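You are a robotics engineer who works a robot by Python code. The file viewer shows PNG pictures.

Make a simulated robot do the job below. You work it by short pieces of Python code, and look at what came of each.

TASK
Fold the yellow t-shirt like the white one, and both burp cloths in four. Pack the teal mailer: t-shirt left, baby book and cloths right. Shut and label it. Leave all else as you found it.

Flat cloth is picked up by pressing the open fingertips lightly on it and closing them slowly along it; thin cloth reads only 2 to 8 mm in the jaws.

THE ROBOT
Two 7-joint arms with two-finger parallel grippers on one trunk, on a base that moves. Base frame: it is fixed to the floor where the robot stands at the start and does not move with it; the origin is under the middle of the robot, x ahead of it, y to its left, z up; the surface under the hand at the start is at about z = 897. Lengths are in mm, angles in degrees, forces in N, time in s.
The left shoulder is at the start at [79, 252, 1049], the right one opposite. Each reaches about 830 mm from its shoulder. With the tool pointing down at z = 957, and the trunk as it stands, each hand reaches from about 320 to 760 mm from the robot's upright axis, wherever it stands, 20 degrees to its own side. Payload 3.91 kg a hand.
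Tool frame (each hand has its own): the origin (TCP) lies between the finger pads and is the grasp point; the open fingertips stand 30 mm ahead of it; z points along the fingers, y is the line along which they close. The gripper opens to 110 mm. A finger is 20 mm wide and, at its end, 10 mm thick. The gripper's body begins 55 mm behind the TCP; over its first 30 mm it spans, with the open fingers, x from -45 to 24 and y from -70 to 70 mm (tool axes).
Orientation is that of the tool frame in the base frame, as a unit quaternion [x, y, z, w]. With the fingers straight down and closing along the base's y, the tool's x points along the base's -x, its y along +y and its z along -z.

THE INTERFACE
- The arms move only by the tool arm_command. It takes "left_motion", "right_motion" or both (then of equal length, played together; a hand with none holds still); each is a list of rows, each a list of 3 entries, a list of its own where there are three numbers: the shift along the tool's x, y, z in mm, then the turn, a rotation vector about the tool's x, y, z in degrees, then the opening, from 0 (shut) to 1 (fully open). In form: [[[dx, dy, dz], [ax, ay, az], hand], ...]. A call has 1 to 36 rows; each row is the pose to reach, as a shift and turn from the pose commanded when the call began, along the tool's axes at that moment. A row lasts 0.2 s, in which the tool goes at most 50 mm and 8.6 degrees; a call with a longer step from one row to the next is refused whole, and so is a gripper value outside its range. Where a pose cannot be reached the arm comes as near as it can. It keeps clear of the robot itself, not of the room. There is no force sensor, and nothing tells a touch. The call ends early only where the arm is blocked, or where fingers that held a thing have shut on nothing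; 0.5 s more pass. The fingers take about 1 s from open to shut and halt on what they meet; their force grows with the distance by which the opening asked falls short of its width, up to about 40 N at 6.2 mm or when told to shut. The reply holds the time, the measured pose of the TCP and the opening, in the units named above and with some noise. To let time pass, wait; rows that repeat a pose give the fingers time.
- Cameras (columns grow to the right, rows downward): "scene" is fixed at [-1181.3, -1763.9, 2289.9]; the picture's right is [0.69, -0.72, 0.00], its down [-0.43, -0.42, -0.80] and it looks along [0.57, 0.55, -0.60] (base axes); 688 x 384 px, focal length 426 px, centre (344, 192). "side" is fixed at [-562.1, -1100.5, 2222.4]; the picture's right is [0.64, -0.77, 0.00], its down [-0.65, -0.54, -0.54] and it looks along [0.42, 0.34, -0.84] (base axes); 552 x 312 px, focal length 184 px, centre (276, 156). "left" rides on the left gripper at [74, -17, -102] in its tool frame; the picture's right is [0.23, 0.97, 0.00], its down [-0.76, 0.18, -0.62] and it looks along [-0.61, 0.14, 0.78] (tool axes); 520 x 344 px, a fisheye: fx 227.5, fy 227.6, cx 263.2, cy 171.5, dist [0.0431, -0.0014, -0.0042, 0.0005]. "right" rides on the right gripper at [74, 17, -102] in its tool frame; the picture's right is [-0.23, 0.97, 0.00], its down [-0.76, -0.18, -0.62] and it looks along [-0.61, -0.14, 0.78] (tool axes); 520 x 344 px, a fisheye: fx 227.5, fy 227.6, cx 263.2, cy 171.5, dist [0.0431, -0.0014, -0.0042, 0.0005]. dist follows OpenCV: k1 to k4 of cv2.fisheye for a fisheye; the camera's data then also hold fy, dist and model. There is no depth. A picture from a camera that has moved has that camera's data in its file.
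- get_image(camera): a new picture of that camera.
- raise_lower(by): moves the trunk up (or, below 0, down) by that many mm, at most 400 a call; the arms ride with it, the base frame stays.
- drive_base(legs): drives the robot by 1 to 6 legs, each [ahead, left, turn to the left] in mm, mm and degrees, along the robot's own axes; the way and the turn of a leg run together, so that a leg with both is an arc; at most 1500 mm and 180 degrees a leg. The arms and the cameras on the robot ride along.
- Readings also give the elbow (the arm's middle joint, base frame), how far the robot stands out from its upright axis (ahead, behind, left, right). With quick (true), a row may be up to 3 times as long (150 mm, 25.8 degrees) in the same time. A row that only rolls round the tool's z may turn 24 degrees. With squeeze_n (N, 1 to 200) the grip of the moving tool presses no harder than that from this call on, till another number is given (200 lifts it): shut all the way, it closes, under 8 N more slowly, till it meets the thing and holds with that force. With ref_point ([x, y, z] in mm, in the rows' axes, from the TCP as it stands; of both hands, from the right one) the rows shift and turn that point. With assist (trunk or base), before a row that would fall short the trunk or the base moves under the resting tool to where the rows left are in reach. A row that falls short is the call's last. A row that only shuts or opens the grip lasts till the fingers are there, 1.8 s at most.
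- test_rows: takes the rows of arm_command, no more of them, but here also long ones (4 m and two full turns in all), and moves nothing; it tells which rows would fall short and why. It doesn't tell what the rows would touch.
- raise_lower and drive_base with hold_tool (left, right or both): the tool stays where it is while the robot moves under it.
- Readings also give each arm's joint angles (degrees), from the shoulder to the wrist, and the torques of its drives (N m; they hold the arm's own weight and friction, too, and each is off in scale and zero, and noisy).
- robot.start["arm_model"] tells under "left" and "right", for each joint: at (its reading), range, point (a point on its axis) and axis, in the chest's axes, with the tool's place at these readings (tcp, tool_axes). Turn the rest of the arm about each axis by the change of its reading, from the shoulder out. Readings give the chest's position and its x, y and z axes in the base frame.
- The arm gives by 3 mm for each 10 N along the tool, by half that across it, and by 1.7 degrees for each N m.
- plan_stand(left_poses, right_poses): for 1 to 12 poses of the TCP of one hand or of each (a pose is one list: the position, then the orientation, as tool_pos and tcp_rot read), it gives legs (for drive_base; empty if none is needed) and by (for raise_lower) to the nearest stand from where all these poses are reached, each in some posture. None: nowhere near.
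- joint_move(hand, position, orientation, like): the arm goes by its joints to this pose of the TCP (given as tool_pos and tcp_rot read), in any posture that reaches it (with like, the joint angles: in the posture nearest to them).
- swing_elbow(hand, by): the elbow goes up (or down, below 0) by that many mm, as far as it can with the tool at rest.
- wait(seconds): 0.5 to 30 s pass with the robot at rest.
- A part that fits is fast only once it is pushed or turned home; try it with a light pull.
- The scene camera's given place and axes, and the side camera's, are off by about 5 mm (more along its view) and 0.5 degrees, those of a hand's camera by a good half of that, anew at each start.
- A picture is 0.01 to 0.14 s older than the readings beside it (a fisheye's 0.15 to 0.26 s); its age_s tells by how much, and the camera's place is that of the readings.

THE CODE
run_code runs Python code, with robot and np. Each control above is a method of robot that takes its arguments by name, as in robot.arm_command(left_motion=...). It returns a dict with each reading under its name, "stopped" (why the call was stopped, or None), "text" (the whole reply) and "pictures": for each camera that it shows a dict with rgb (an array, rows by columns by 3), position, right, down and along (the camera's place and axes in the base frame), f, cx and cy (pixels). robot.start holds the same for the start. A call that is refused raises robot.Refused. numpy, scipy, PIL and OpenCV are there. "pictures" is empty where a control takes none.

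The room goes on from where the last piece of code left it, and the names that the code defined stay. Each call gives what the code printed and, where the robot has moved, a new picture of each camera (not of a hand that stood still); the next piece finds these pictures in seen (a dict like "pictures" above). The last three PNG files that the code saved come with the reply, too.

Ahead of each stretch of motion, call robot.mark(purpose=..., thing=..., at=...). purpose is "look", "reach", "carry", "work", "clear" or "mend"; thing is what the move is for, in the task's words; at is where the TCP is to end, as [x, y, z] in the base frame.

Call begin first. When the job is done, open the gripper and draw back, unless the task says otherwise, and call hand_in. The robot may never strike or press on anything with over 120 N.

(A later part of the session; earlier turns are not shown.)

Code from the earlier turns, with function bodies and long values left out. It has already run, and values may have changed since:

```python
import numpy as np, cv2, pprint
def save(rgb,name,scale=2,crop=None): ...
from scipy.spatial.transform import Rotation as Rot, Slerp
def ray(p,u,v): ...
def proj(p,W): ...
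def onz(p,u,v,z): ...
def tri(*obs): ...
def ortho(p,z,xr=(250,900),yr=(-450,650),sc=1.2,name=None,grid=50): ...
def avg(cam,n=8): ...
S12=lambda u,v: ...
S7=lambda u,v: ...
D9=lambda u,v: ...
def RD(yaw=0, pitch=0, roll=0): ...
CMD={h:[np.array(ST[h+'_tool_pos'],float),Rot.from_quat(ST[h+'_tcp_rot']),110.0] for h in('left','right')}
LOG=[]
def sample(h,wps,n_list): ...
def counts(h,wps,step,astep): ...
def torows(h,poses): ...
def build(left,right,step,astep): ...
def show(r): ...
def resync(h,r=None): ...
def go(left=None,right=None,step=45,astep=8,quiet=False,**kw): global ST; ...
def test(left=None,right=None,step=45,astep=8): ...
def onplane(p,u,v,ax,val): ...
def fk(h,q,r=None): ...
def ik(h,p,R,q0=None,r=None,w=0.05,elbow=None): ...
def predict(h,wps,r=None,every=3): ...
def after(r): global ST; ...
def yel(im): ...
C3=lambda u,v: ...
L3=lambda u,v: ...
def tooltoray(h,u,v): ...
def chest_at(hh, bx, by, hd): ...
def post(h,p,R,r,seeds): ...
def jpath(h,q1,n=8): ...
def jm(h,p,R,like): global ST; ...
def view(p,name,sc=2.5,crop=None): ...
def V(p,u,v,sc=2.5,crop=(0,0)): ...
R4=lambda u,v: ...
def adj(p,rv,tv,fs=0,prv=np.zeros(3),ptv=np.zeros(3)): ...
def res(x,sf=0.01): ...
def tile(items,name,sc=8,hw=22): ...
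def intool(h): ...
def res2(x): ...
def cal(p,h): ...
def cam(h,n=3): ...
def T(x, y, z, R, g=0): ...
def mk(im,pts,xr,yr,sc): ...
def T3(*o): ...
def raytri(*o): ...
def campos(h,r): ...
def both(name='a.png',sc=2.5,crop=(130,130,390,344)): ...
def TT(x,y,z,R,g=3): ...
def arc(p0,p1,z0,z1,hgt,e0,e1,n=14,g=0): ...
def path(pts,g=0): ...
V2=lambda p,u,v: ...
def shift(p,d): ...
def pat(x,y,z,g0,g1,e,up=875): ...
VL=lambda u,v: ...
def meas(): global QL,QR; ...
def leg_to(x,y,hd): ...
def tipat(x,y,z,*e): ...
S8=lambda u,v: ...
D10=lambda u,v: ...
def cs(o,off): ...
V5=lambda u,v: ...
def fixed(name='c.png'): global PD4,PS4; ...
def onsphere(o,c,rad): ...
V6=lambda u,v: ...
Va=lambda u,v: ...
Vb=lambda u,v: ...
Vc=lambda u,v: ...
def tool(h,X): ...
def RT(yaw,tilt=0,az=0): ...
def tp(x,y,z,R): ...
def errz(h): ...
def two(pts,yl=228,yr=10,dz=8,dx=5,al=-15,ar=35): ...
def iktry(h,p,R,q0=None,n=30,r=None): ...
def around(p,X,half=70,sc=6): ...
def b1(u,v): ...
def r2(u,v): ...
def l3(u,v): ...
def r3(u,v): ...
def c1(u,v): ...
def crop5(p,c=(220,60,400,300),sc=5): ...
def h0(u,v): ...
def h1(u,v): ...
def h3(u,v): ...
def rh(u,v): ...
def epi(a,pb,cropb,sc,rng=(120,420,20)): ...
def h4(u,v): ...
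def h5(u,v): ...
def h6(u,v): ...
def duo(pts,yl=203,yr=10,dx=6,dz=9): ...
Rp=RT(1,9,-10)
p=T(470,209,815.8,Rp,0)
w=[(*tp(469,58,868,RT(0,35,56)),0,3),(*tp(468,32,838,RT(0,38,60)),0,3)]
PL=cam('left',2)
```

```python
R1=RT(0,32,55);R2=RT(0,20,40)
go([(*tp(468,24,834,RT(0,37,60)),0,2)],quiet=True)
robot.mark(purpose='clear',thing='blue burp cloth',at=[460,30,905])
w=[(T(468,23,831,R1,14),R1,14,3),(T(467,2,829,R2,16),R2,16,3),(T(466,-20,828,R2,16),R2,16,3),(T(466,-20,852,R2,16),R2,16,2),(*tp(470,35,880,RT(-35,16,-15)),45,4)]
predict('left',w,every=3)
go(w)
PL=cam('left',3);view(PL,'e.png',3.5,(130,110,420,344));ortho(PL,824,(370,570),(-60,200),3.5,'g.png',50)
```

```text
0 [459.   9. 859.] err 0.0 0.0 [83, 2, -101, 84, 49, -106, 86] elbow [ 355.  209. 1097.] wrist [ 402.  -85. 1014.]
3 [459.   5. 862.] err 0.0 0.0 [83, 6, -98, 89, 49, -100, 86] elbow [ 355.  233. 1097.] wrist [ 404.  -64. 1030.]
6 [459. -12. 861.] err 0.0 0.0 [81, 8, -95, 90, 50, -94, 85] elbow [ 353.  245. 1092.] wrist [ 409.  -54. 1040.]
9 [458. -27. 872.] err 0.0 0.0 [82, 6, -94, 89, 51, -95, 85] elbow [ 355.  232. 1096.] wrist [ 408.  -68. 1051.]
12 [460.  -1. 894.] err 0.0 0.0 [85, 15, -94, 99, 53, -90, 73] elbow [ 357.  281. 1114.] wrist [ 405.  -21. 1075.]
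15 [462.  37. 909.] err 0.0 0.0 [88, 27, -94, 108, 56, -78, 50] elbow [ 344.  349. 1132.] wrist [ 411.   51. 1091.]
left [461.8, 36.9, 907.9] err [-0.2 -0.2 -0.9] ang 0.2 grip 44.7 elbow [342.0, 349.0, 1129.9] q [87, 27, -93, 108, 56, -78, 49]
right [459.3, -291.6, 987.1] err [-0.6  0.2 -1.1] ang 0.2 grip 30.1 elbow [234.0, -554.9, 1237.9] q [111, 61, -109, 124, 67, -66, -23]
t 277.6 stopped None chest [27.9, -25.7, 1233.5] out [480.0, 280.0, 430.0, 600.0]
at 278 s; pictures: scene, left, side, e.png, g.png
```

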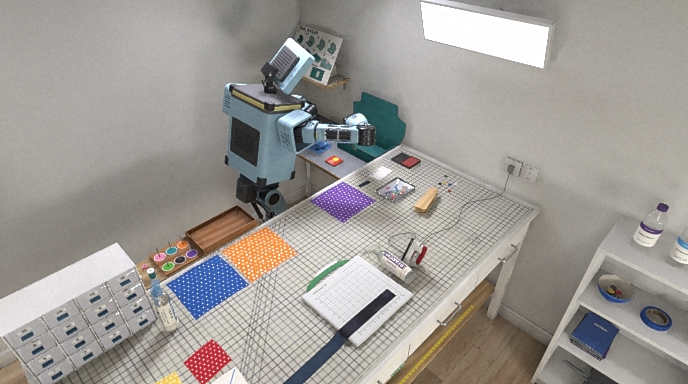

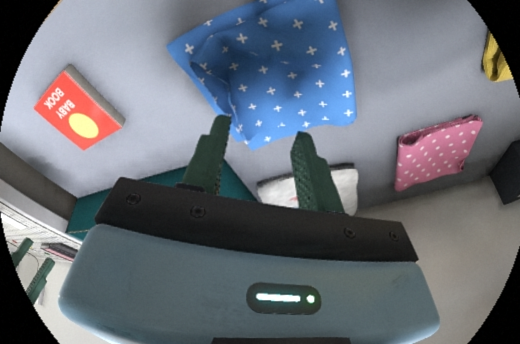

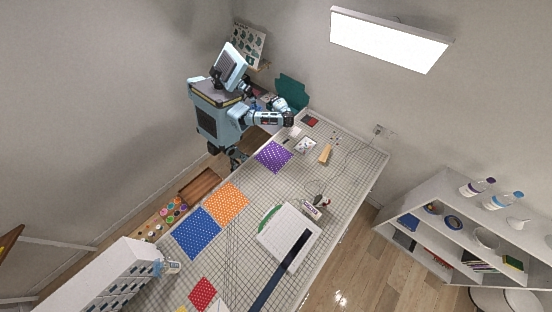

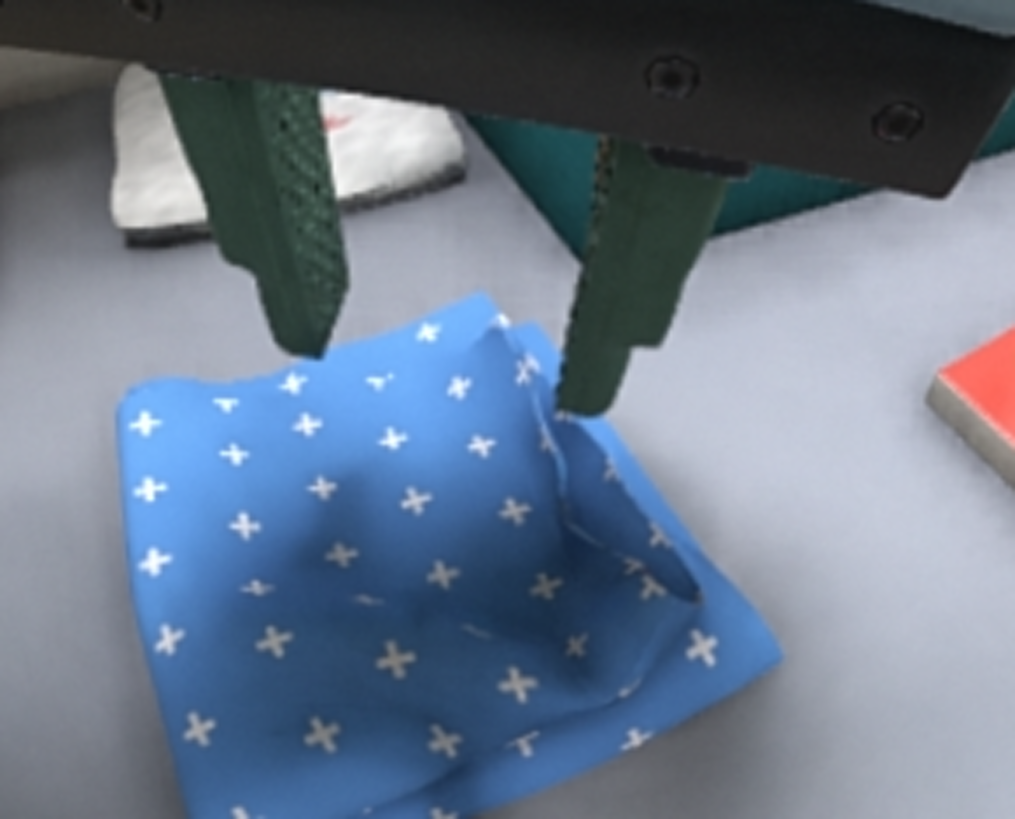

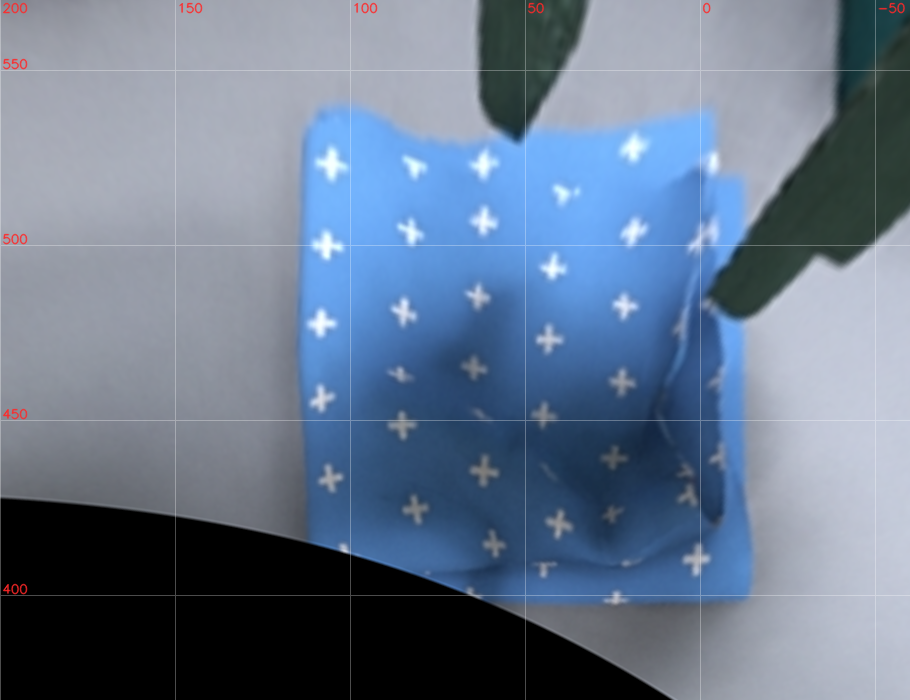

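```python
robot.mark(purpose='work',thing='blue burp cloth',at=[468,6,850])
R1=RT(-90,12,-90);R2=RT(-90,8,-90)
w=[(*tp(468,42,852,RT(-72,14,-60)),52,5),(T(468,38,831,R1,52),R1,52,3),(T(468,12,829,R1,52),R1,52,3),(T(468,3,826,R2,52),R2,52,1),(T(468,3,819,R2,52),R2,52,2)]
predict('left',w,every=4)
go(w)
PL=cam('left',3);view(PL,'e.png',3.5,(110,110,420,330))
for r in LOG:
    p=r['left_tool_pos']
    if p[0]<345 and p[2]<1000: 
        z=Rot.from_quat(r['left_tcp_rot']);print(r['t'],p,'z',z.apply([0,0,1]).round(2),'y',z.apply([0,1,0]).round(2),r['left_grip_width'],r['left_elbow'],np.round(r['left_joint angles']).astype(int).tolist(),r['robot x, y, heading'],r['chest position'][2])
```

```text
0 [462.  39. 903.] err 0.0 0.0 [87, 28, -94, 107, 58, -75, 41] elbow [ 340.  355. 1131.] wrist [ 416.   60. 1086.]
4 [464.  48. 881.] err 0.0 0.0 [87, 30, -96, 102, 68, -65, 4] elbow [ 334.  369. 1134.] wrist [ 441.   88. 1065.]
8 [468.  36. 862.] err 0.0 0.0 [87, 26, -97, 94, 77, -65, -21] elbow [ 343.  346. 1128.] wrist [ 468.   75. 1047.]
12 [468.   7. 854.] err 0.0 0.0 [87, 19, -98, 89, 76, -68, -18] elbow [ 354.  308. 1125.] wrist [ 468.   34. 1042.]
13 [468.   7. 850.] err 0.0 0.0 [87, 19, -99, 89, 75, -68, -18] elbow [ 354.  307. 1124.] wrist [ 468.   34. 1038.]
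left [468.6, 6.4, 852.5] err [ 0.6 -0.8  2.5] ang 0.4 grip 51.5 elbow [354.8, 308.1, 1128.1] q [88, 19, -100, 89, 76, -67, -18]
right [459.1, -292.0, 987.0] err [-0.8 -0.2 -1.2] ang 0.2 grip 30.1 elbow [234.0, -554.9, 1237.9] q [111, 61, -109, 124, 67, -66, -23]
t 280.9 stopped None chest [27.4, -26.0, 1233.5] out [500.0, 280.0, 400.0, 600.0]
16.4 [318.0, 412.2, 959.9] z [ 0.47  0.02 -0.88] y [-0.05  1.   -0.  ] 110.0 [-10.9, 397.0, 935.1] [39, 3, -31, 116, 19, -106, 2] [24.9, 81.9, 43.4] 1233.6
18.5 [342.7, 447.7, 891.4] z [ 0.31 -0.01 -0.95] y [ 0.02  1.   -0.  ] 32.3 [4.2, 414.1, 947.9] [44, 3, -32, 97, 22, -101, -5] [24.9, 82.1, 43.4] 1233.2
19.7 [342.0, 438.9, 849.2] z [ 0.32 -0.01 -0.95] y [ 0.02  1.   -0.  ] 28.1 [-8.9, 403.1, 939.0] [40, 4, -34, 93, 20, -94, -6] [24.9, 82.1, 43.4] 1234.1
22.6 [342.7, 438.8, 849.8] z [ 0.31 -0.01 -0.95] y [ 0.02  1.   -0.  ] 2.9 [-8.1, 403.0, 938.0] [40, 4, -34, 94, 20, -94, -6] [24.9, 82.1, 43.4] 1233.0
25.9 [341.9, 368.8, 858.9] z [ 0.31  0.32 -0.89] y [0.02 0.94 0.34] 2.9 [-3.1, 374.8, 931.0] [38, 1, -52, 101, -2, -99, 4] [25.0, 82.1, 43.4] 1233.7
27.6 [341.6, 418.7, 876.5] z [ 0.31  0.08 -0.95] y [0.02 1.   0.09] 2.9 [-3.0, 397.9, 939.0] [41, 3, -38, 100, 15, -100, -3] [24.9, 82.1, 43.4] 1233.7
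30.8 [341.6, 370.4, 855.4] z [ 0.32  0.54 -0.78] y [0.01 0.82 0.57] 2.8 [0.1, 374.7, 932.1] [40, 1, -61, 98, -16, -100, 6] [24.9, 82.1, 43.4] 1233.7
34.1 [339.0, 290.3, 919.1] z [ 0.31 -0.01 -0.95] y [ 0.02  1.   -0.  ] 28.0 [24.0, 325.2, 932.1] [36, -9, -45, 108, 8, -111, 6] [24.9, 82.1, 43.4] 1233.3
36.1 [336.3, 210.0, 849.3] z [ 0.31 -0.   -0.95] y [0.02 1.   0.  ] 25.1 [11.9, 328.1, 927.9] [36, -6, -62, 100, 10, -98, 22] [25.0, 82.1, 43.4] 1233.8
39.1 [336.3, 210.0, 849.1] z [ 0.32 -0.   -0.95] y [0.02 1.   0.  ] 2.1 [10.9, 328.0, 926.9] [35, -6, -62, 100, 9, -98, 22] [25.0, 82.1, 43.4] 1233.6
42.4 [335.2, 326.7, 857.3] z [ 0.3  -0.55 -0.78] y [ 0.01  0.82 -0.57] 2.1 [-13.9, 373.1, 926.0] [35, 0, -31, 93, 48, -95, 3] [25.0, 82.1, 43.4] 1233.8
43.2 [335.5, 338.9, 857.1] z [ 0.3  -0.55 -0.78] y [ 0.01  0.82 -0.57] 2.1 [-13.0, 379.0, 928.1] [36, 1, -30, 92, 49, -95, 2] [24.9, 82.1, 43.4] 1233.8
45.8 [324.8, 385.8, 951.5] z [ 0.34 -0.01 -0.94] y [ 0.02  1.   -0.  ] 30.1 [6.9, 430.0, 958.0] [47, 6, -41, 111, 28, -109, 10] [24.9, 82.1, 43.4] 1233.6
49.1 [259.7, 445.9, 889.6] z [ 0.47 -0.   -0.88] y [ 0.  1. -0.] 30.1 [-111.8, 445.2, 934.1] [32, 21, -34, 119, 30, -90, 2] [24.9, 82.1, 43.4] 1233.6
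50.3 [259.7, 445.0, 889.7] z [ 0.47 -0.   -0.88] y [ 0.  1. -0.] 30.1 [-112.0, 444.1, 933.9] [32, 21, -34, 119, 30, -90, 2] [24.9, 82.1, 43.4] 1233.6
53.0 [259.3, 445.2, 889.7] z [ 0.47 -0.   -0.88] y [ 0.  1. -0.] 30.1 [-111.9, 444.8, 933.9] [32, 21, -34, 119, 30, -90, 2] [24.9, 82.1, 43.4] 1233.5
56.1 [260.2, 445.6, 890.4] z [ 0.47 -0.   -0.88] y [ 0.  1. -0.] 30.1 [-111.0, 444.9, 934.1] [32, 21, -34, 119, 30, -91, 2] [24.9, 82.1, 43.4] 1233.3
58.7 [260.1, 445.6, 890.2] z [ 0.47 -0.   -0.88] y [ 0.  1. -0.] 30.1 [-112.0, 445.2, 934.1] [32, 21, -34, 119, 30, -90, 2] [24.9, 82.1, 43.4] 1233.4
64.3 [260.1, 445.6, 890.1] z [ 0.47 -0.   -0.88] y [ 0.  1. -0.] 30.1 [-112.0, 445.2, 934.1] [32, 21, -34, 119, 30, -90, 2] [24.9, 82.1, 43.4] 1233.4
67.8 [260.2, 445.4, 889.8] z [ 0.47 -0.   -0.88] y [ 0.  1. -0.] 30.1 [-112.0, 445.2, 934.1] [32, 21, -34, 119, 30, -91, 2] [24.9, 82.1, 43.4] 1233.1
71.5 [260.2, 445.6, 890.1] z [ 0.47 -0.   -0.88] y [ 0.  1. -0.] 30.1 [-112.0, 445.0, 935.0] [32, 21, -34, 119, 30, -90, 2] [24.9, 82.1, 43.4] 1233.7
72.8 [260.5, 445.3, 890.1] z [ 0.47 -0.   -0.88] y [ 0.  1. -0.] 30.1 [-110.9, 444.8, 934.0] [32, 21, -34, 119, 30, -90, 2] [25.0, 82.1, 43.4] 1233.3
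75.9 [296.4, 330.2, 844.4] z [ 0.98 -0.03 -0.2 ] y [ 0.03  1.   -0.  ] 0.0 [-197.1, 332.0, 905.1] [7, 18, -41, 109, 16, -13, -8] [25.0, 82.1, 43.4] 1233.7
140.5 [329.7, 203.8, 864.5] z [ 0.47 -0.17 -0.86] y [ 0.81 -0.3   0.5 ] 2.4 [-18.8, 378.1, 937.8] [-4, 28, -12, 140, 18, -83, -80] [17.5, -26.8, -0.2] 1232.9
at 281 s; pictures: scene, left, side, e.png
```

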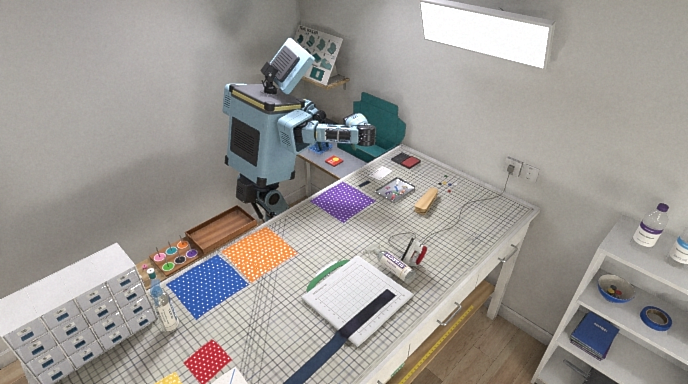

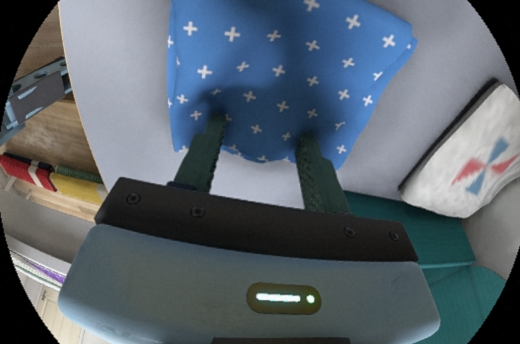

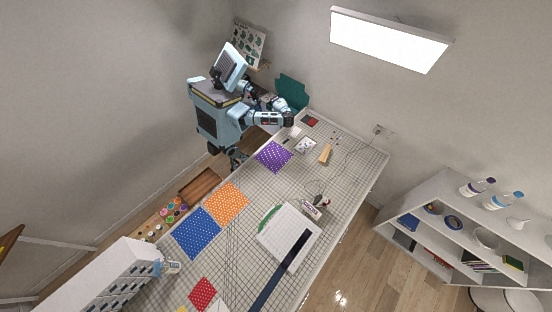

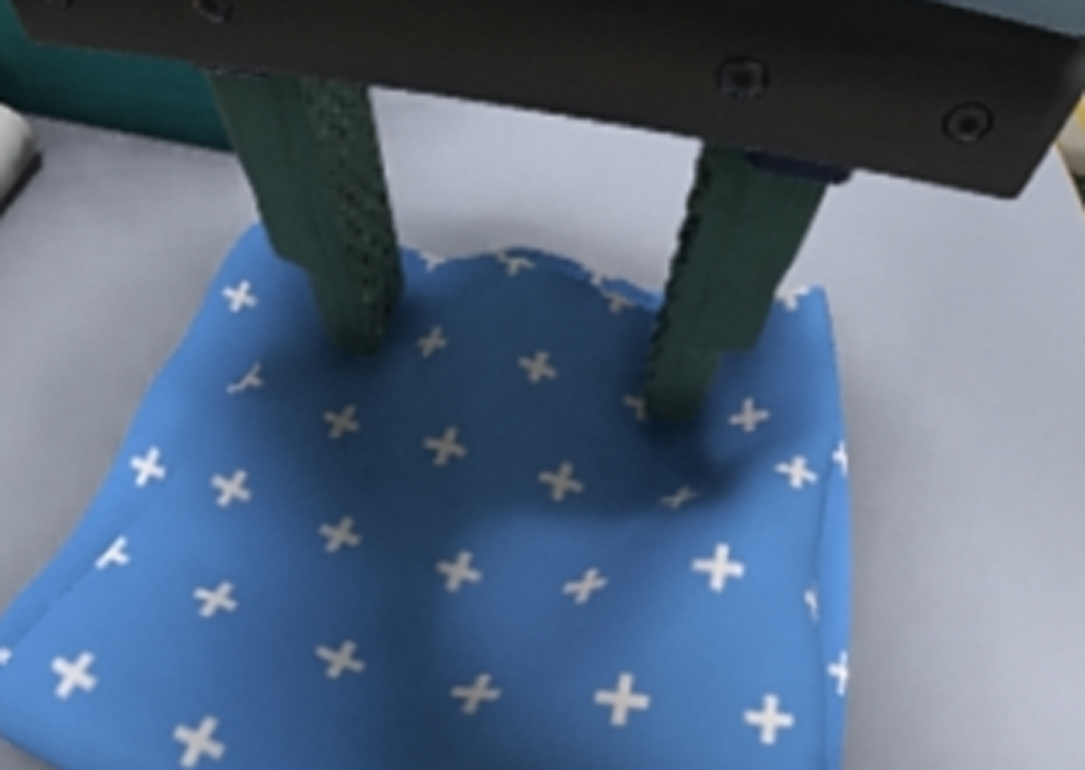

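```python
for p,R in[((400,335,835),RT(0,25,0)),((335,335,835),RT(0,25,0)),((335,335,835),RT(0,22,-0)),((305,335,828),RT(-90,75,0)),((305,335,828),RT(90,75,0)),((305,335,828),RT(-90,60,0)),((250,335,845),RT(-90,70,0)),((250,335,845),RT(90,70,0))]:
    print(p,R.apply([0,0,1]).round(2),R.apply([1,0,0]).round(2));iktry('left',*tp(*p,R),n=25)
print(onz(*V(PL,0,0,1),0) if False else '')
PR=cam('right',3);view(PR,'f.png',2)
```

```text
(400, 335, 835) [ 0.42  0.   -0.91] [-0.91  0.   -0.42]
  elbow [28.0, 307.0, 905.0] q [6, 13, 14, 126, 18, -95, -3] wrist [307.0, 335.0, 1034.0]
  elbow [121.0, 545.0, 1163.0] q [61, 78, -82, 126, 36, -55, 66] wrist [307.0, 335.0, 1034.0]
  elbow [126.0, 545.0, 1169.0] q [68, 78, -90, 126, 36, -54, 67] wrist [307.0, 335.0, 1034.0]
  elbow [136.0, 545.0, 1183.0] q [82, 78, -106, 126, 35, -52, 71] wrist [307.0, 335.0, 1034.0]
  elbow [153.0, 542.0, 1204.0] q [101, 75, -127, 126, 34, -49, 76] wrist [307.0, 335.0, 1034.0]
(335, 335, 835) [ 0.42  0.   -0.91] [-0.91  0.   -0.42]
  elbow [-27.0, 257.0, 904.0] q [-3, 3, 22, 136, 17, -96, -13] wrist [242.0, 335.0, 1034.0]
  elbow [89.0, 555.0, 1187.0] q [61, 85, -91, 136, 25, -54, 75] wrist [242.0, 335.0, 1034.0]
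  elbow [91.0, 555.0, 1190.0] q [68, 85, -98, 136, 25, -54, 75] wrist [242.0, 335.0, 1034.0]
  elbow [96.0, 555.0, 1195.0] q [82, 85, -113, 136, 25, -53, 77] wrist [242.0, 335.0, 1034.0]
  elbow [109.0, 554.0, 1207.0] q [105, 83, -137, 136, 23, -52, 81] wrist [242.0, 335.0, 1034.0]
(335, 335, 835) [ 0.37  0.   -0.93] [-0.93  0.   -0.37]
  elbow [-18.0, 274.0, 904.0] q [-1, 6, 21, 135, 18, -100, -10] wrist [253.0, 335.0, 1039.0]
  elbow [92.0, 554.0, 1185.0] q [61, 84, -89, 135, 31, -55, 71] wrist [253.0, 335.0, 1039.0]
  elbow [95.0, 554.0, 1189.0] q [69, 84, -97, 135, 31, -55, 71] wrist [253.0, 335.0, 1039.0]
  elbow [101.0, 554.0, 1195.0] q [83, 84, -112, 135, 31, -54, 73] wrist [253.0, 335.0, 1039.0]
  elbow [114.0, 553.0, 1209.0] q [106, 82, -137, 135, 30, -52, 77] wrist [253.0, 335.0, 1039.0]
(305, 335, 828) [ 0.97  0.   -0.26] [-0.  1. -0.]
  elbow [61.0, 540.0, 1114.0] q [22, 75, -89, 122, -73, -75, 41] wrist [93.0, 335.0, 885.0]
  elbow [109.0, 536.0, 1119.0] q [52, 72, -124, 122, -69, -84, 44] wrist [93.0, 335.0, 885.0]
  elbow [148.0, 526.0, 1121.0] q [68, 67, -144, 122, -66, -91, 47] wrist [93.0, 335.0, 885.0]
  elbow [155.0, 523.0, 1121.0] q [70, 66, -146, 122, -65, -92, 47] wrist [93.0, 335.0, 885.0]
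(305, 335, 828) [ 0.97  0.   -0.26] [-0. -1. -0.]
  elbow [-178.0, 373.0, 1029.0] q [-39, 26, 5, 122, 74, 12, 40] wrist [93.0, 335.0, 885.0]
  elbow [75.0, 539.0, 1116.0] q [31, 75, -100, 122, 108, 77, 41] wrist [93.0, 335.0, 885.0]
  elbow [155.0, 523.0, 1121.0] q [70, 66, -146, 122, -65, -92, -133] wrist [93.0, 335.0, 885.0]
  elbow [155.0, 523.0, 1121.0] q [70, 66, -146, 122, -65, -92, -133] wrist [93.0, 335.0, 885.0]
(305, 335, 828) [ 0.87  0.   -0.5 ] [-0.  1. -0.]
  elbow [61.0, 551.0, 1152.0] q [24, 82, -86, 132, -54, -63, 31] wrist [114.0, 335.0, 938.0]
  elbow [78.0, 551.0, 1156.0] q [45, 81, -109, 132, -54, -66, 33] wrist [114.0, 335.0, 938.0]
  elbow [90.0, 550.0, 1158.0] q [58, 80, -122, 132, -54, -68, 35] wrist [114.0, 335.0, 938.0]
  elbow [122.0, 545.0, 1164.0] q [79, 76, -146, 132, -53, -73, 39] wrist [114.0, 335.0, 938.0]
  elbow [122.0, 545.0, 1164.0] q [79, 76, -146, 132, -53, -73, 39] wrist [114.0, 335.0, 938.0]
(250, 335, 845) [ 0.94  0.   -0.34] [-0.  1. -0.]
  elbow [113.0, 541.0, 1139.0] q [64, 74, -146, 130, -70, -90, 43] wrist [43.0, 335.0, 920.0]
  elbow [113.0, 541.0, 1139.0] q [64, 74, -146, 130, -70, -90, 43] wrist [43.0, 335.0, 920.0]
  elbow [83.0, 547.0, 1141.0] q [49, 78, -128, 130, -73, -85, 41] wrist [43.0, 335.0, 920.0]
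  elbow [67.0, 548.0, 1142.0] q [36, 79, -114, 130, -74, -82, 40] wrist [43.0, 335.0, 920.0]
(250, 335, 845) [ 0.94  0.   -0.34] [-0. -1. -0.]
  elbow [113.0, 541.0, 1139.0] q [64, 74, -146, 130, -70, -90, -137] wrist [43.0, 335.0, 920.0]
  elbow [113.0, 541.0, 1139.0] q [64, 74, -146, 130, -70, -90, -137] wrist [43.0, 335.0, 920.0]
  elbow [113.0, 541.0, 1139.0] q [64, 74, -146, 130, -70, -90, -137] wrist [43.0, 335.0, 920.0]
  elbow [86.0, 546.0, 1141.0] q [51, 78, -130, 130, -72, -85, -139] wrist [43.0, 335.0, 920.0]
  elbow [61.0, 549.0, 1142.0] q [30, 80, -107, 130, 106, 80, 40] wrist [43.0, 335.0, 920.0]
at 281 s; pictures: f.png
```

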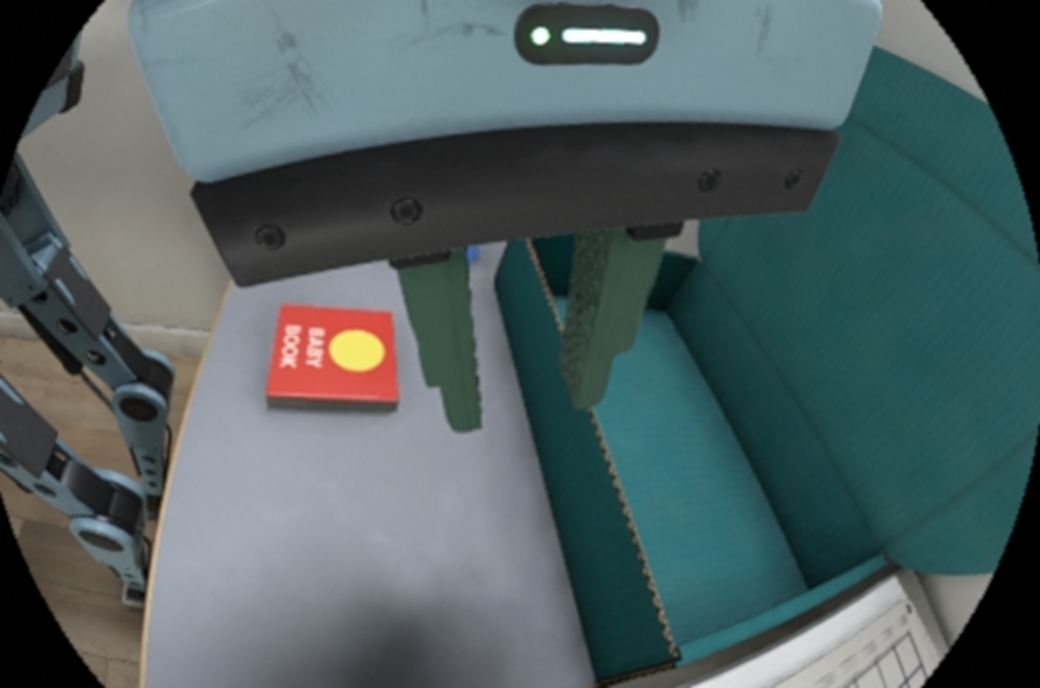

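```python
def pred2(h,q,wps,start,every=3,r=None):
    old=list(CMD[h]);CMD[h]=[start[0],start[1],0]
    S=sample(h,wps,counts(h,wps,45,8));CMD[h]=old;q=np.array(q,float)
    for k in range(4): q,e,a,c=ik(h,start[0],start[1],q,r)
    print('start',q.round().astype(int).tolist(),c[3].round())
    for i,(p,R,g) in enumerate(S):
        q,e,a,c=ik(h,p,R,q,r)
        if i%every==0 or i==len(S)-1: print(i,p.round(),'err %.1f %.1f'%(e,a),q.round().astype(int).tolist(),'elbow',c[3].round(),'wrist',c[5].round())
st=tp(470,150,920,RT(-90,35,-20))
w=[(*tp(410,335,890,RT(-90,28,0)),0),(*tp(400,335,826,RT(-90,25,0)),0),(*tp(325,335,826,RT(-90,25,0)),0),(*tp(300,335,870,RT(-90,38,0)),0),(*tp(245,335,815,RT(-90,62,0)),0),(*tp(311,335,806,RT(-90,62,0)),0),(*tp(311,335,826,RT(-90,62,0)),0),(*tp(380,320,920,RT(-90,52,-8)),0),(*tp(480,250,1030,RT(-90,48,-15)),0)]
pred2('left',[20,15,-10,125,15,-85,-60],w,st,every=2)
```

```text
start [25, 15, -16, 129, 18, -97, -63] [131. 305. 915.]
0 [442. 192. 939.] err 0.0 0.0 [22, 19, -12, 131, 20, -98, -65] elbow [115. 328. 918.] wrist [ 342.  222. 1098.]
2 [419. 263. 928.] err 0.0 0.0 [15, 26, -3, 132, 25, -97, -69] elbow [ 79. 371. 929.] wrist [ 324.  279. 1092.]
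4 [396. 335. 916.] err 0.0 0.0 [7, 32, 7, 132, 30, -94, -74] elbow [ 40. 404. 946.] wrist [ 307.  335. 1084.]
6 [387. 335. 853.] err 0.0 0.0 [3, 30, 4, 125, 26, -86, -77] elbow [ 16. 393. 941.] wrist [ 307.  335. 1025.]
8 [312. 335. 853.] err 0.0 0.0 [-13, 28, 11, 136, 26, -83, -77] elbow [-64. 390. 959.] wrist [ 232.  335. 1025.]
10 [282. 335. 894.] err 13.9 1.4 [-27, 23, 21, 143, 29, -65, -83] elbow [-134.  367.  985.] wrist [ 170.  346. 1032.]
12 [240. 335. 851.] err 0.0 0.0 [-44, 14, 18, 137, 26, -27, -93] elbow [-213.  316. 1038.] wrist [ 86. 335. 962.]
14 [252. 335. 825.] err 0.0 0.0 [-42, 15, 13, 128, 25, -12, -95] elbow [-203.  320. 1027.] wrist [ 84. 335. 914.]
16 [285. 335. 840.] err 0.0 0.0 [-36, 15, 14, 130, 24, -19, -94] elbow [-182.  318. 1003.] wrist [117. 335. 929.]
18 [333. 327. 906.] err 0.0 0.0 [-25, 22, 18, 140, 28, -47, -84] elbow [-129.  357.  976.] wrist [ 177.  341. 1014.]
20 [382. 306. 966.] err 1.2 0.1 [-7, 30, 15, 143, 32, -69, -73] elbow [-34. 398. 953.] wrist [ 238.  332. 1085.]
22 [ 433.  273. 1022.] err 0.0 0.0 [15, 32, 5, 141, 34, -87, -65] elbow [ 80. 404. 948.] wrist [ 293.  305. 1147.]
23 [ 458.  256. 1050.] err 0.0 0.0 [27, 31, 0, 138, 36, -93, -62] elbow [135. 397. 955.] wrist [ 322.  292. 1177.]
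at 281 s; pictures: none, as the robot has not moved
```

```python
robot.mark(purpose='clear',thing='blue burp cloth',at=[455,120,945])
w=[(T(468,4,845,R2,52),R2,52,2),(*tp(470,115,920,RT(-90,33,-25)),30,4)]
predict('left',w,every=2)
go(w,quiet=True)
PL=cam('left',3);view(PL,'e.png',2)
robot.mark(purpose='reach',thing='yellow t-shirt',at=[388,335,853])
r=robot.swing_elbow(hand='left',by=-200);ST=r;show(r)
print(leg_to(45,-130,0))
```

```text
0 [468.   8. 863.] err 0.0 0.0 [89, 20, -99, 90, 77, -68, -17] elbow [ 356.  310. 1134.] wrist [ 468.   34. 1051.]
2 [465.  37. 893.] err 0.0 0.0 [91, 27, -99, 102, 69, -67, -11] elbow [ 346.  353. 1151.] wrist [ 440.   68. 1079.]
4 [458.  93. 928.] err 0.0 0.0 [92, 42, -99, 119, 51, -65, -3] elbow [ 307.  425. 1162.] wrist [ 386.  134. 1099.]
5 [455. 122. 945.] err 0.0 0.0 [91, 49, -99, 126, 41, -63, -1] elbow [ 280.  457. 1166.] wrist [ 361.  166. 1104.]
left [455.4, 121.9, 944.2] err [ 0.2 -0.  -1. ] ang 0.2 grip 29.8 elbow [193.0, 390.1, 976.0] q [40, 33, -39, 126, 30, -90, -36]
right [459.6, -291.9, 987.3] err [-0.3 -0.1 -0.9] ang 0.3 grip 30.1 elbow [234.0, -554.9, 1237.9] q [111, 61, -109, 124, 67, -66, -23]
t 284.8 stopped None chest [28.1, -25.9, 1233.2] out [480.0, 280.0, 490.0, 600.0]
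[27.680090055536663, -103.15189865715648, 0.2]
at 285 s; pictures: scene, left, side, e.png
```

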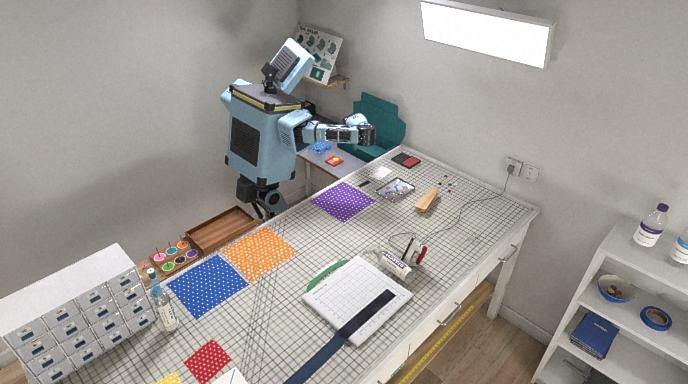

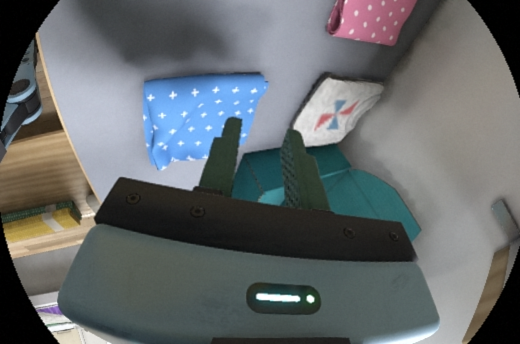

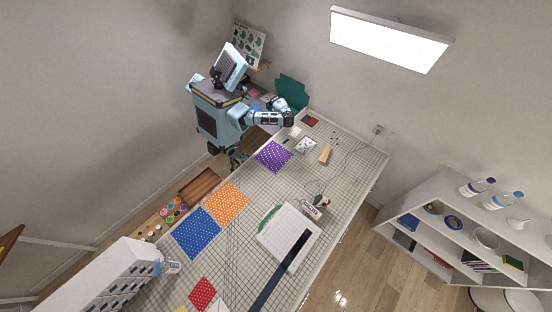

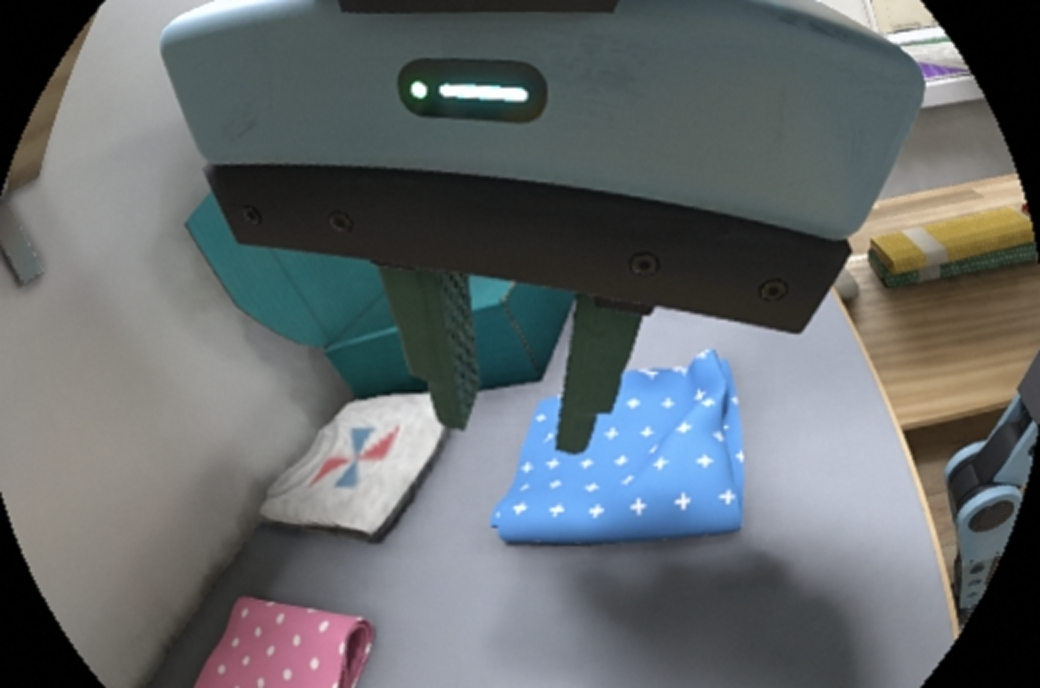

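```python
r=robot.drive_base(legs=[[28,-103,0.2]]);after(r);print(r['text'][:200])
CMD['left'][2]=30;CMD['right'][2]=30
w=[(*tp(455,200,925,RT(-90,32,-10)),20),(*tp(410,335,895,RT(-90,28,0)),10)]
w2=[(*tp(400,335,826,RT(-90,25,0)),0),(*tp(325,335,826,RT(-90,25,0)),0),(*tp(300,335,865,RT(-90,40,0)),0),(*tp(245,335,815,RT(-90,62,0)),0),(*tp(311,335,806,RT(-90,62,0)),0),(*tp(311,335,826,RT(-90,62,0)),0),(*tp(380,320,920,RT(-90,52,-8)),0),(*tp(480,250,1030,RT(-90,48,-15)),0)]
predict('left',w+w2,every=2);test(w+w2)
```

```text
left [484.8, 17.7, 944.2] err [0. 0. 0.] ang 0.0 grip 29.8 elbow [222.0, 286.9, 977.0] q [40, 33, -39, 126, 30, -90, -36]
right [489.1, -396.1, 986.7] err [0. 0. 0.] ang 0.0 grip 30.1 elbow [263.0, -659.0, 1238.1] q [111, 61, -109, 124, 67, -66, -23]
t 286.7 stopped None chest [57.5, -130.4, 1233.2] out [480.0, 280.0, 490.0, 600.0]
[[0.9664, 0.0007, -0.2569], [-0.0005, 1.0, 0.0005], [0.2569, -0.0004, 0.9664]] [-482.0, 33.0] [48.5, -127.9, 0.0]
t: 286.7
left_tool_pos: [484.8, 17.7, 944.2]
left_tcp_rot: [0.677, 0.679, 0.099, 0.266]
left_grip_width: 29.8
left_joint angles: [40.4, 32.8, -39.0, 126.3, 30.2, -89.6, -36.3]
left_joint torques: [11.
0 [476.  55. 945.] err 0.0 0.0 [38, 39, -36, 129, 33, -88, -37] elbow [203. 317. 988.] wrist [ 381.   93. 1105.]
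2 [458. 129. 948.] err 0.0 0.0 [30, 52, -27, 133, 38, -82, -40] elbow [ 158.  374. 1025.] wrist [ 360.  156. 1109.]
4 [439. 203. 950.] err 0.0 0.0 [17, 67, -16, 134, 44, -71, -41] elbow [ 110.  425. 1091.] wrist [ 340.  220. 1112.]
6 [418. 269. 936.] err 0.1 0.0 [-11, 73, 7, 131, 49, -61, -47] elbow [  64.  442. 1133.] wrist [ 323.  278. 1101.]
8 [396. 335. 921.] err 0.0 0.0 [-26, 65, 26, 126, 53, -62, -64] elbow [  14.  429. 1114.] wrist [ 307.  335. 1089.]
10 [387. 335. 853.] err 0.0 0.0 [-20, 64, 12, 120, 47, -57, -64] elbow [  19.  423. 1095.] wrist [ 307.  335. 1025.]
12 [312. 335. 853.] err 0.0 0.0 [-40, 53, 28, 129, 45, -56, -70] elbow [ -62.  396. 1097.] wrist [ 232.  335. 1025.]
14 [281. 335. 888.] err 0.0 0.0 [-52, 39, 38, 135, 44, -40, -80] elbow [-141.  346. 1109.] wrist [ 159.  335. 1033.]
16 [239. 335. 849.] err 0.0 0.0 [-58, 33, 28, 126, 42, -7, -89] elbow [-175.  315. 1125.] wrist [ 84. 335. 959.]
18 [252. 335. 825.] err 0.0 0.0 [-53, 34, 21, 118, 39, 5, -90] elbow [-162.  316. 1099.] wrist [ 84. 335. 914.]
20 [285. 335. 840.] err 0.0 0.0 [-48, 34, 23, 121, 39, -3, -89] elbow [-152.  316. 1081.] wrist [117. 335. 929.]
22 [333. 327. 906.] err 0.0 0.0 [-47, 41, 33, 131, 46, -24, -80] elbow [-121.  354. 1093.] wrist [ 177.  341. 1014.]
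24 [382. 306. 966.] err 0.0 0.0 [-40, 53, 39, 135, 51, -39, -68] elbow [ -64.  397. 1102.] wrist [ 237.  331. 1086.]
26 [ 433.  273. 1022.] err 0.0 0.0 [-30, 67, 37, 136, 54, -48, -54] elbow [  14.  435. 1131.] wrist [ 293.  305. 1147.]
27 [ 458.  256. 1050.] err 0.0 0.0 [-26, 77, 36, 135, 58, -49, -46] elbow [  57.  450. 1168.] wrist [ 322.  292. 1177.]
28 rows: every row is in reach
at 287 s; pictures: scene, right, left, side
```

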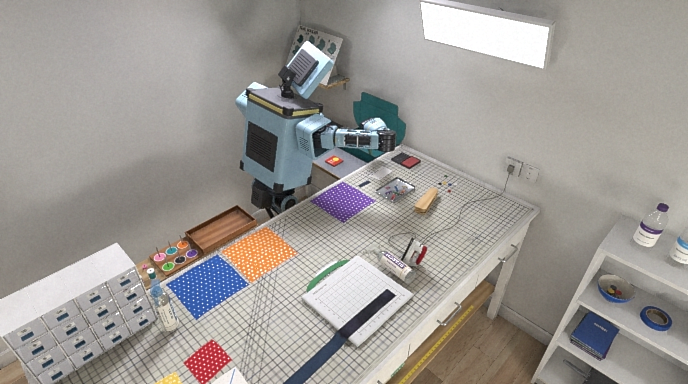

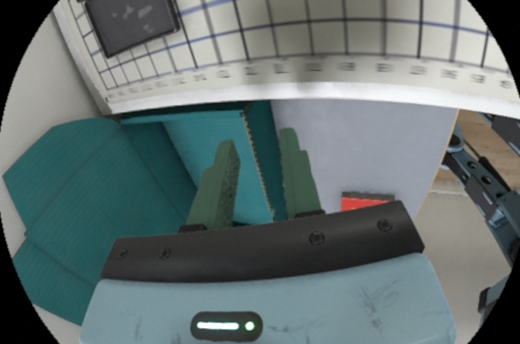

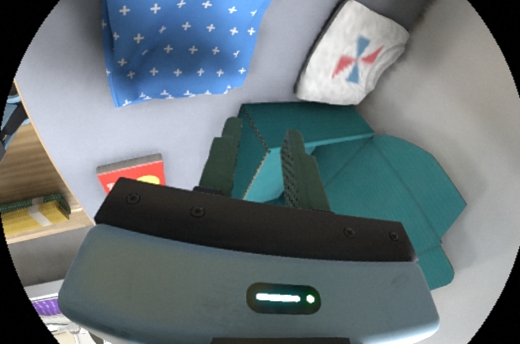

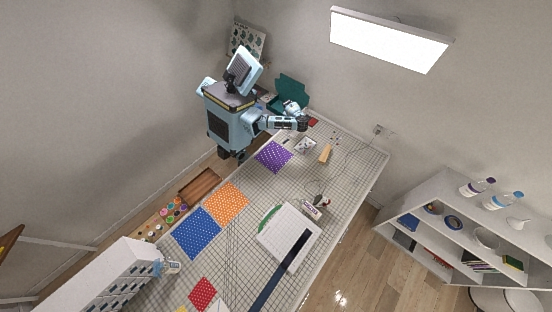

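```python
w=[(*tp(460,190,925,RT(-90,30,-10)),30),(*tp(405,325,900,RT(-90,26,0)),30)]
go(w)
PS1=cam('left',4);view(PS1,'e.png',2);ortho(PS1,835,(280,540),(220,460),4,'g.png',25)
```

```text
left [392.1, 325.6, 926.6] err [ 0.3  0.6 -0.4] ang 0.4 grip 29.8 elbow [119.9, 442.9, 1312.0] q [2, 108, -29, 128, 46, -30, -24]
right [488.9, -395.7, 986.9] err [-0.2  0.4  0.2] ang 0.2 grip 30.1 elbow [263.0, -658.9, 1239.0] q [110, 61, -109, 124, 67, -66, -23]
t 289.1 stopped None chest [56.5, -129.7, 1234.8] out [480.0, 280.0, 650.0, 600.0]
at 289 s; pictures: scene, left, side, e.png, g.png
```

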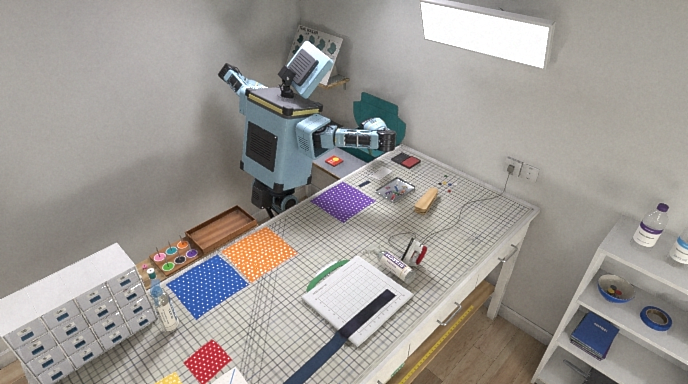

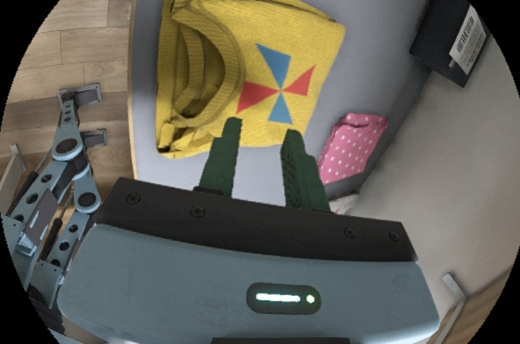

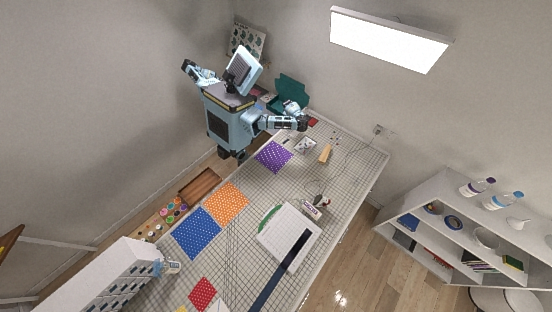

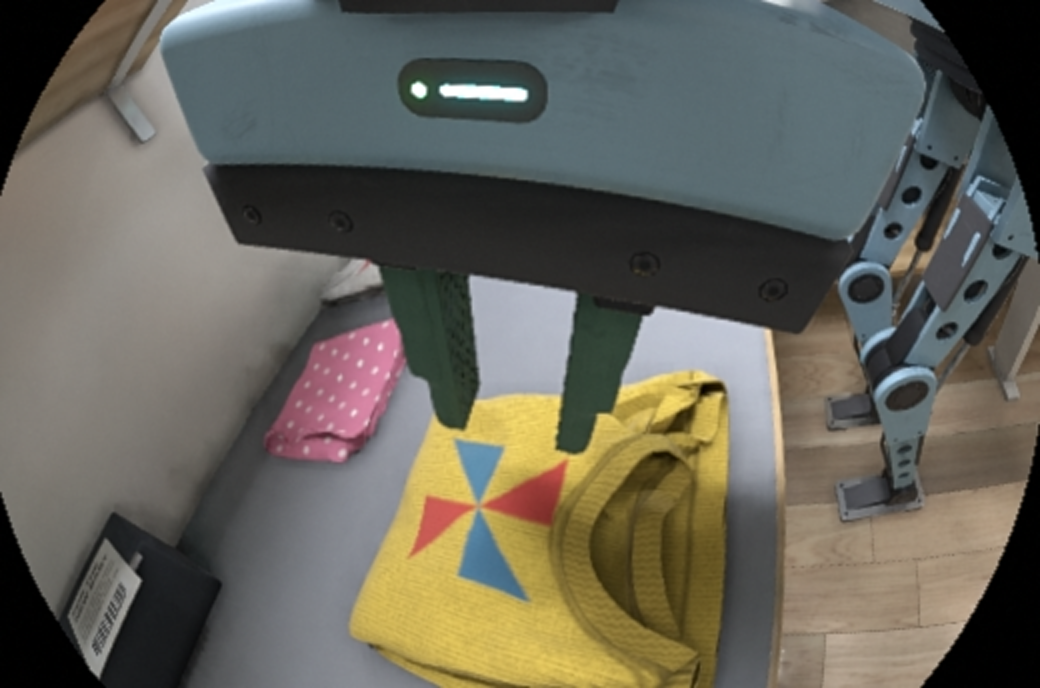

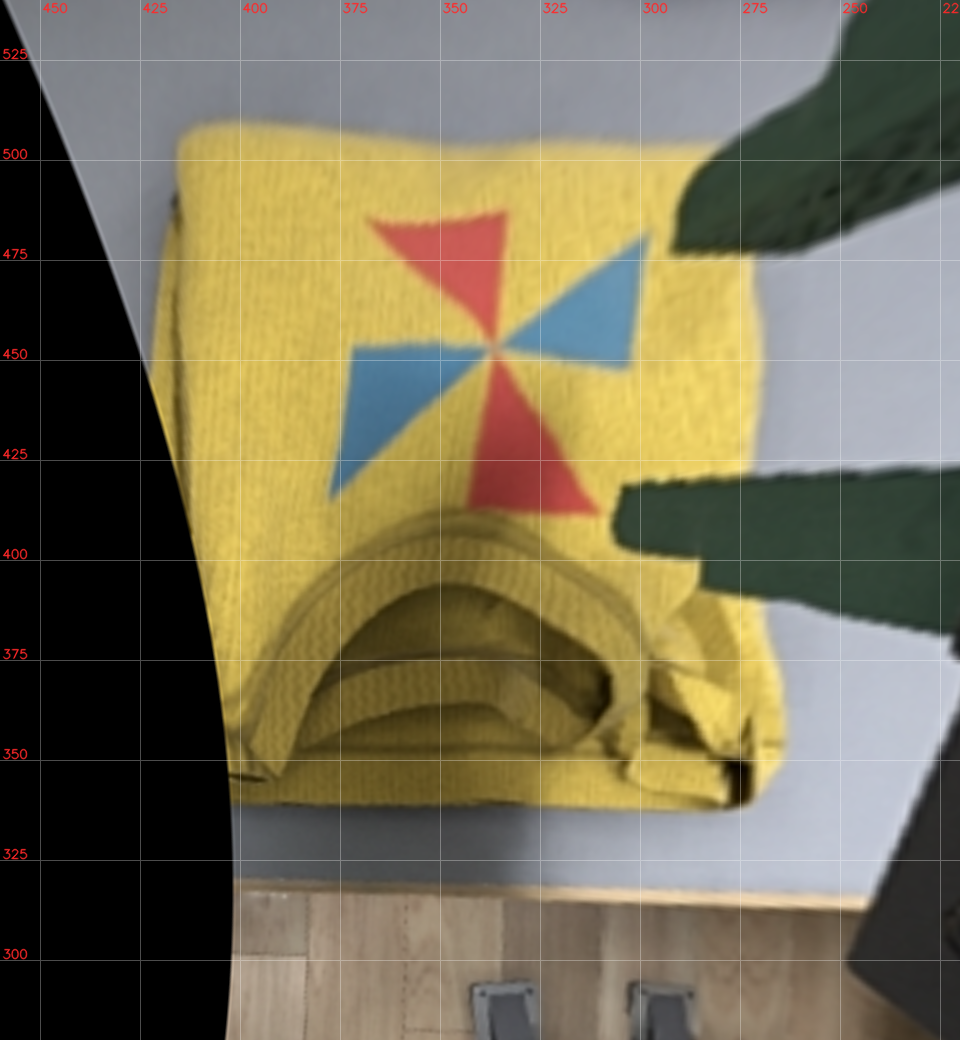

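```python
w=[(*tp(425,343,850,RT(-90,22,0)),0),(*tp(425,343,826,RT(-90,22,0)),0),(*tp(340,343,826,RT(-90,22,0)),0)]
w2=[(*tp(330,343,865,RT(-90,30,0)),0),(*tp(250,343,865,RT(-90,52,0)),0),(*tp(225,343,810,RT(-90,65,0)),0),(*tp(311,343,806,RT(-90,65,0)),0),(*tp(311,343,826,RT(-90,65,0)),0),(*tp(380,320,920,RT(-90,52,-8)),0),(*tp(480,250,1030,RT(-90,48,-15)),0)]
predict('left',w+w2,every=2);test(w+w2)
for u,v in[(775,400),(780,550),(775,680)]: print(onz(*V(PS1,u,v,2),817).round())
```

```text
0 [403. 334. 902.] err 0.0 0.0 [-6, 103, -19, 122, 51, -33, -32] elbow [ 125.  449. 1281.] wrist [ 325.  334. 1076.]
2 [414. 343. 854.] err 0.0 0.0 [1, 83, -19, 114, 54, -46, -52] elbow [  91.  451. 1173.] wrist [ 343.  343. 1030.]
4 [329. 343. 854.] err 0.0 0.0 [6, 102, -45, 125, 30, -28, -18] elbow [ 104.  452. 1274.] wrist [ 258.  343. 1030.]
6 [285. 343. 888.] err 0.1 0.0 [37, 109, -87, 134, -26, -28, 24] elbow [  47.  447. 1303.] wrist [ 170.  343. 1040.]
8 [226. 343. 883.] err 0.0 0.0 [38, 107, -109, 132, -72, -50, 55] elbow [  39.  449. 1288.] wrist [  77.  343. 1000.]
10 [198. 343. 823.] err 0.0 0.0 [32, 88, -117, 114, -82, -77, 63] elbow [  75.  454. 1187.] wrist [ 26. 343. 903.]
12 [284. 343. 819.] err 0.0 0.0 [40, 87, -110, 114, -74, -63, 60] elbow [  85.  453. 1186.] wrist [112. 343. 899.]
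14 [308. 336. 872.] err 0.0 0.0 [44, 98, -104, 125, -69, -49, 56] elbow [  61.  456. 1241.] wrist [143. 343. 965.]
16 [357. 323. 938.] err 0.0 0.0 [43, 108, -83, 133, -42, -26, 43] elbow [  45.  448. 1296.] wrist [ 208.  344. 1055.]
18 [408. 290. 994.] err 0.0 0.0 [24, 111, -50, 136, -11, -22, 27] elbow [  78.  441. 1329.] wrist [ 265.  318. 1117.]
20 [ 458.  256. 1050.] err 0.0 0.0 [5, 122, -21, 134, 7, -18, 29] elbow [ 131.  412. 1388.] wrist [ 322.  292. 1177.]
21 rows: every row is in reach
[314. 274. 817.]
[317. 347. 817.]
[317. 399. 817.]
at 289 s; pictures: scene, side
```

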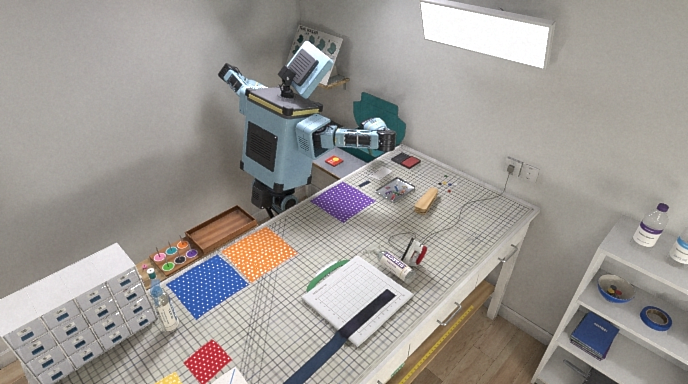

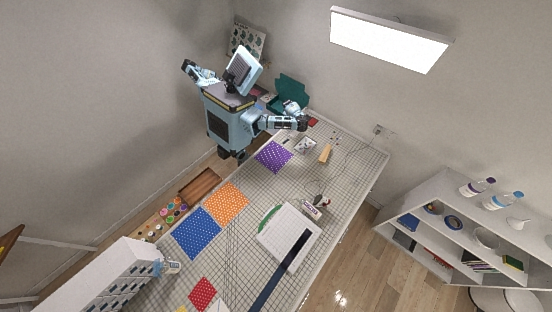

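```python
Rs=RT(-90,20,0)
go([(T(425,343,855,Rs,4),Rs,4,3),(T(425,343,827,Rs,4),Rs,4,3)])
print(errz('left'),ST['left_joint torques'])
PL=cam('left',2);view(PL,'e.png',2)
```

```text
left [414.9, 343.0, 857.0] err [0.2 0.  1.1] ang 0.2 grip 3.5 elbow [156.2, 446.2, 1252.2] q [-37, 103, 8, 114, 55, -32, -37]
right [488.5, -396.1, 986.9] err [-0.6  0.   0.2] ang 0.0 grip 30.1 elbow [262.9, -659.1, 1238.1] q [111, 61, -109, 124, 67, -66, -23]
t 290.7 stopped None chest [56.8, -129.9, 1233.3] out [470.0, 280.0, 650.0, 600.0]
1.125181089771445 [8.03, 7.28, 5.06, 0.4, -0.03, 0.28, -0.02]
at 291 s; pictures: scene, left, side, e.png
```

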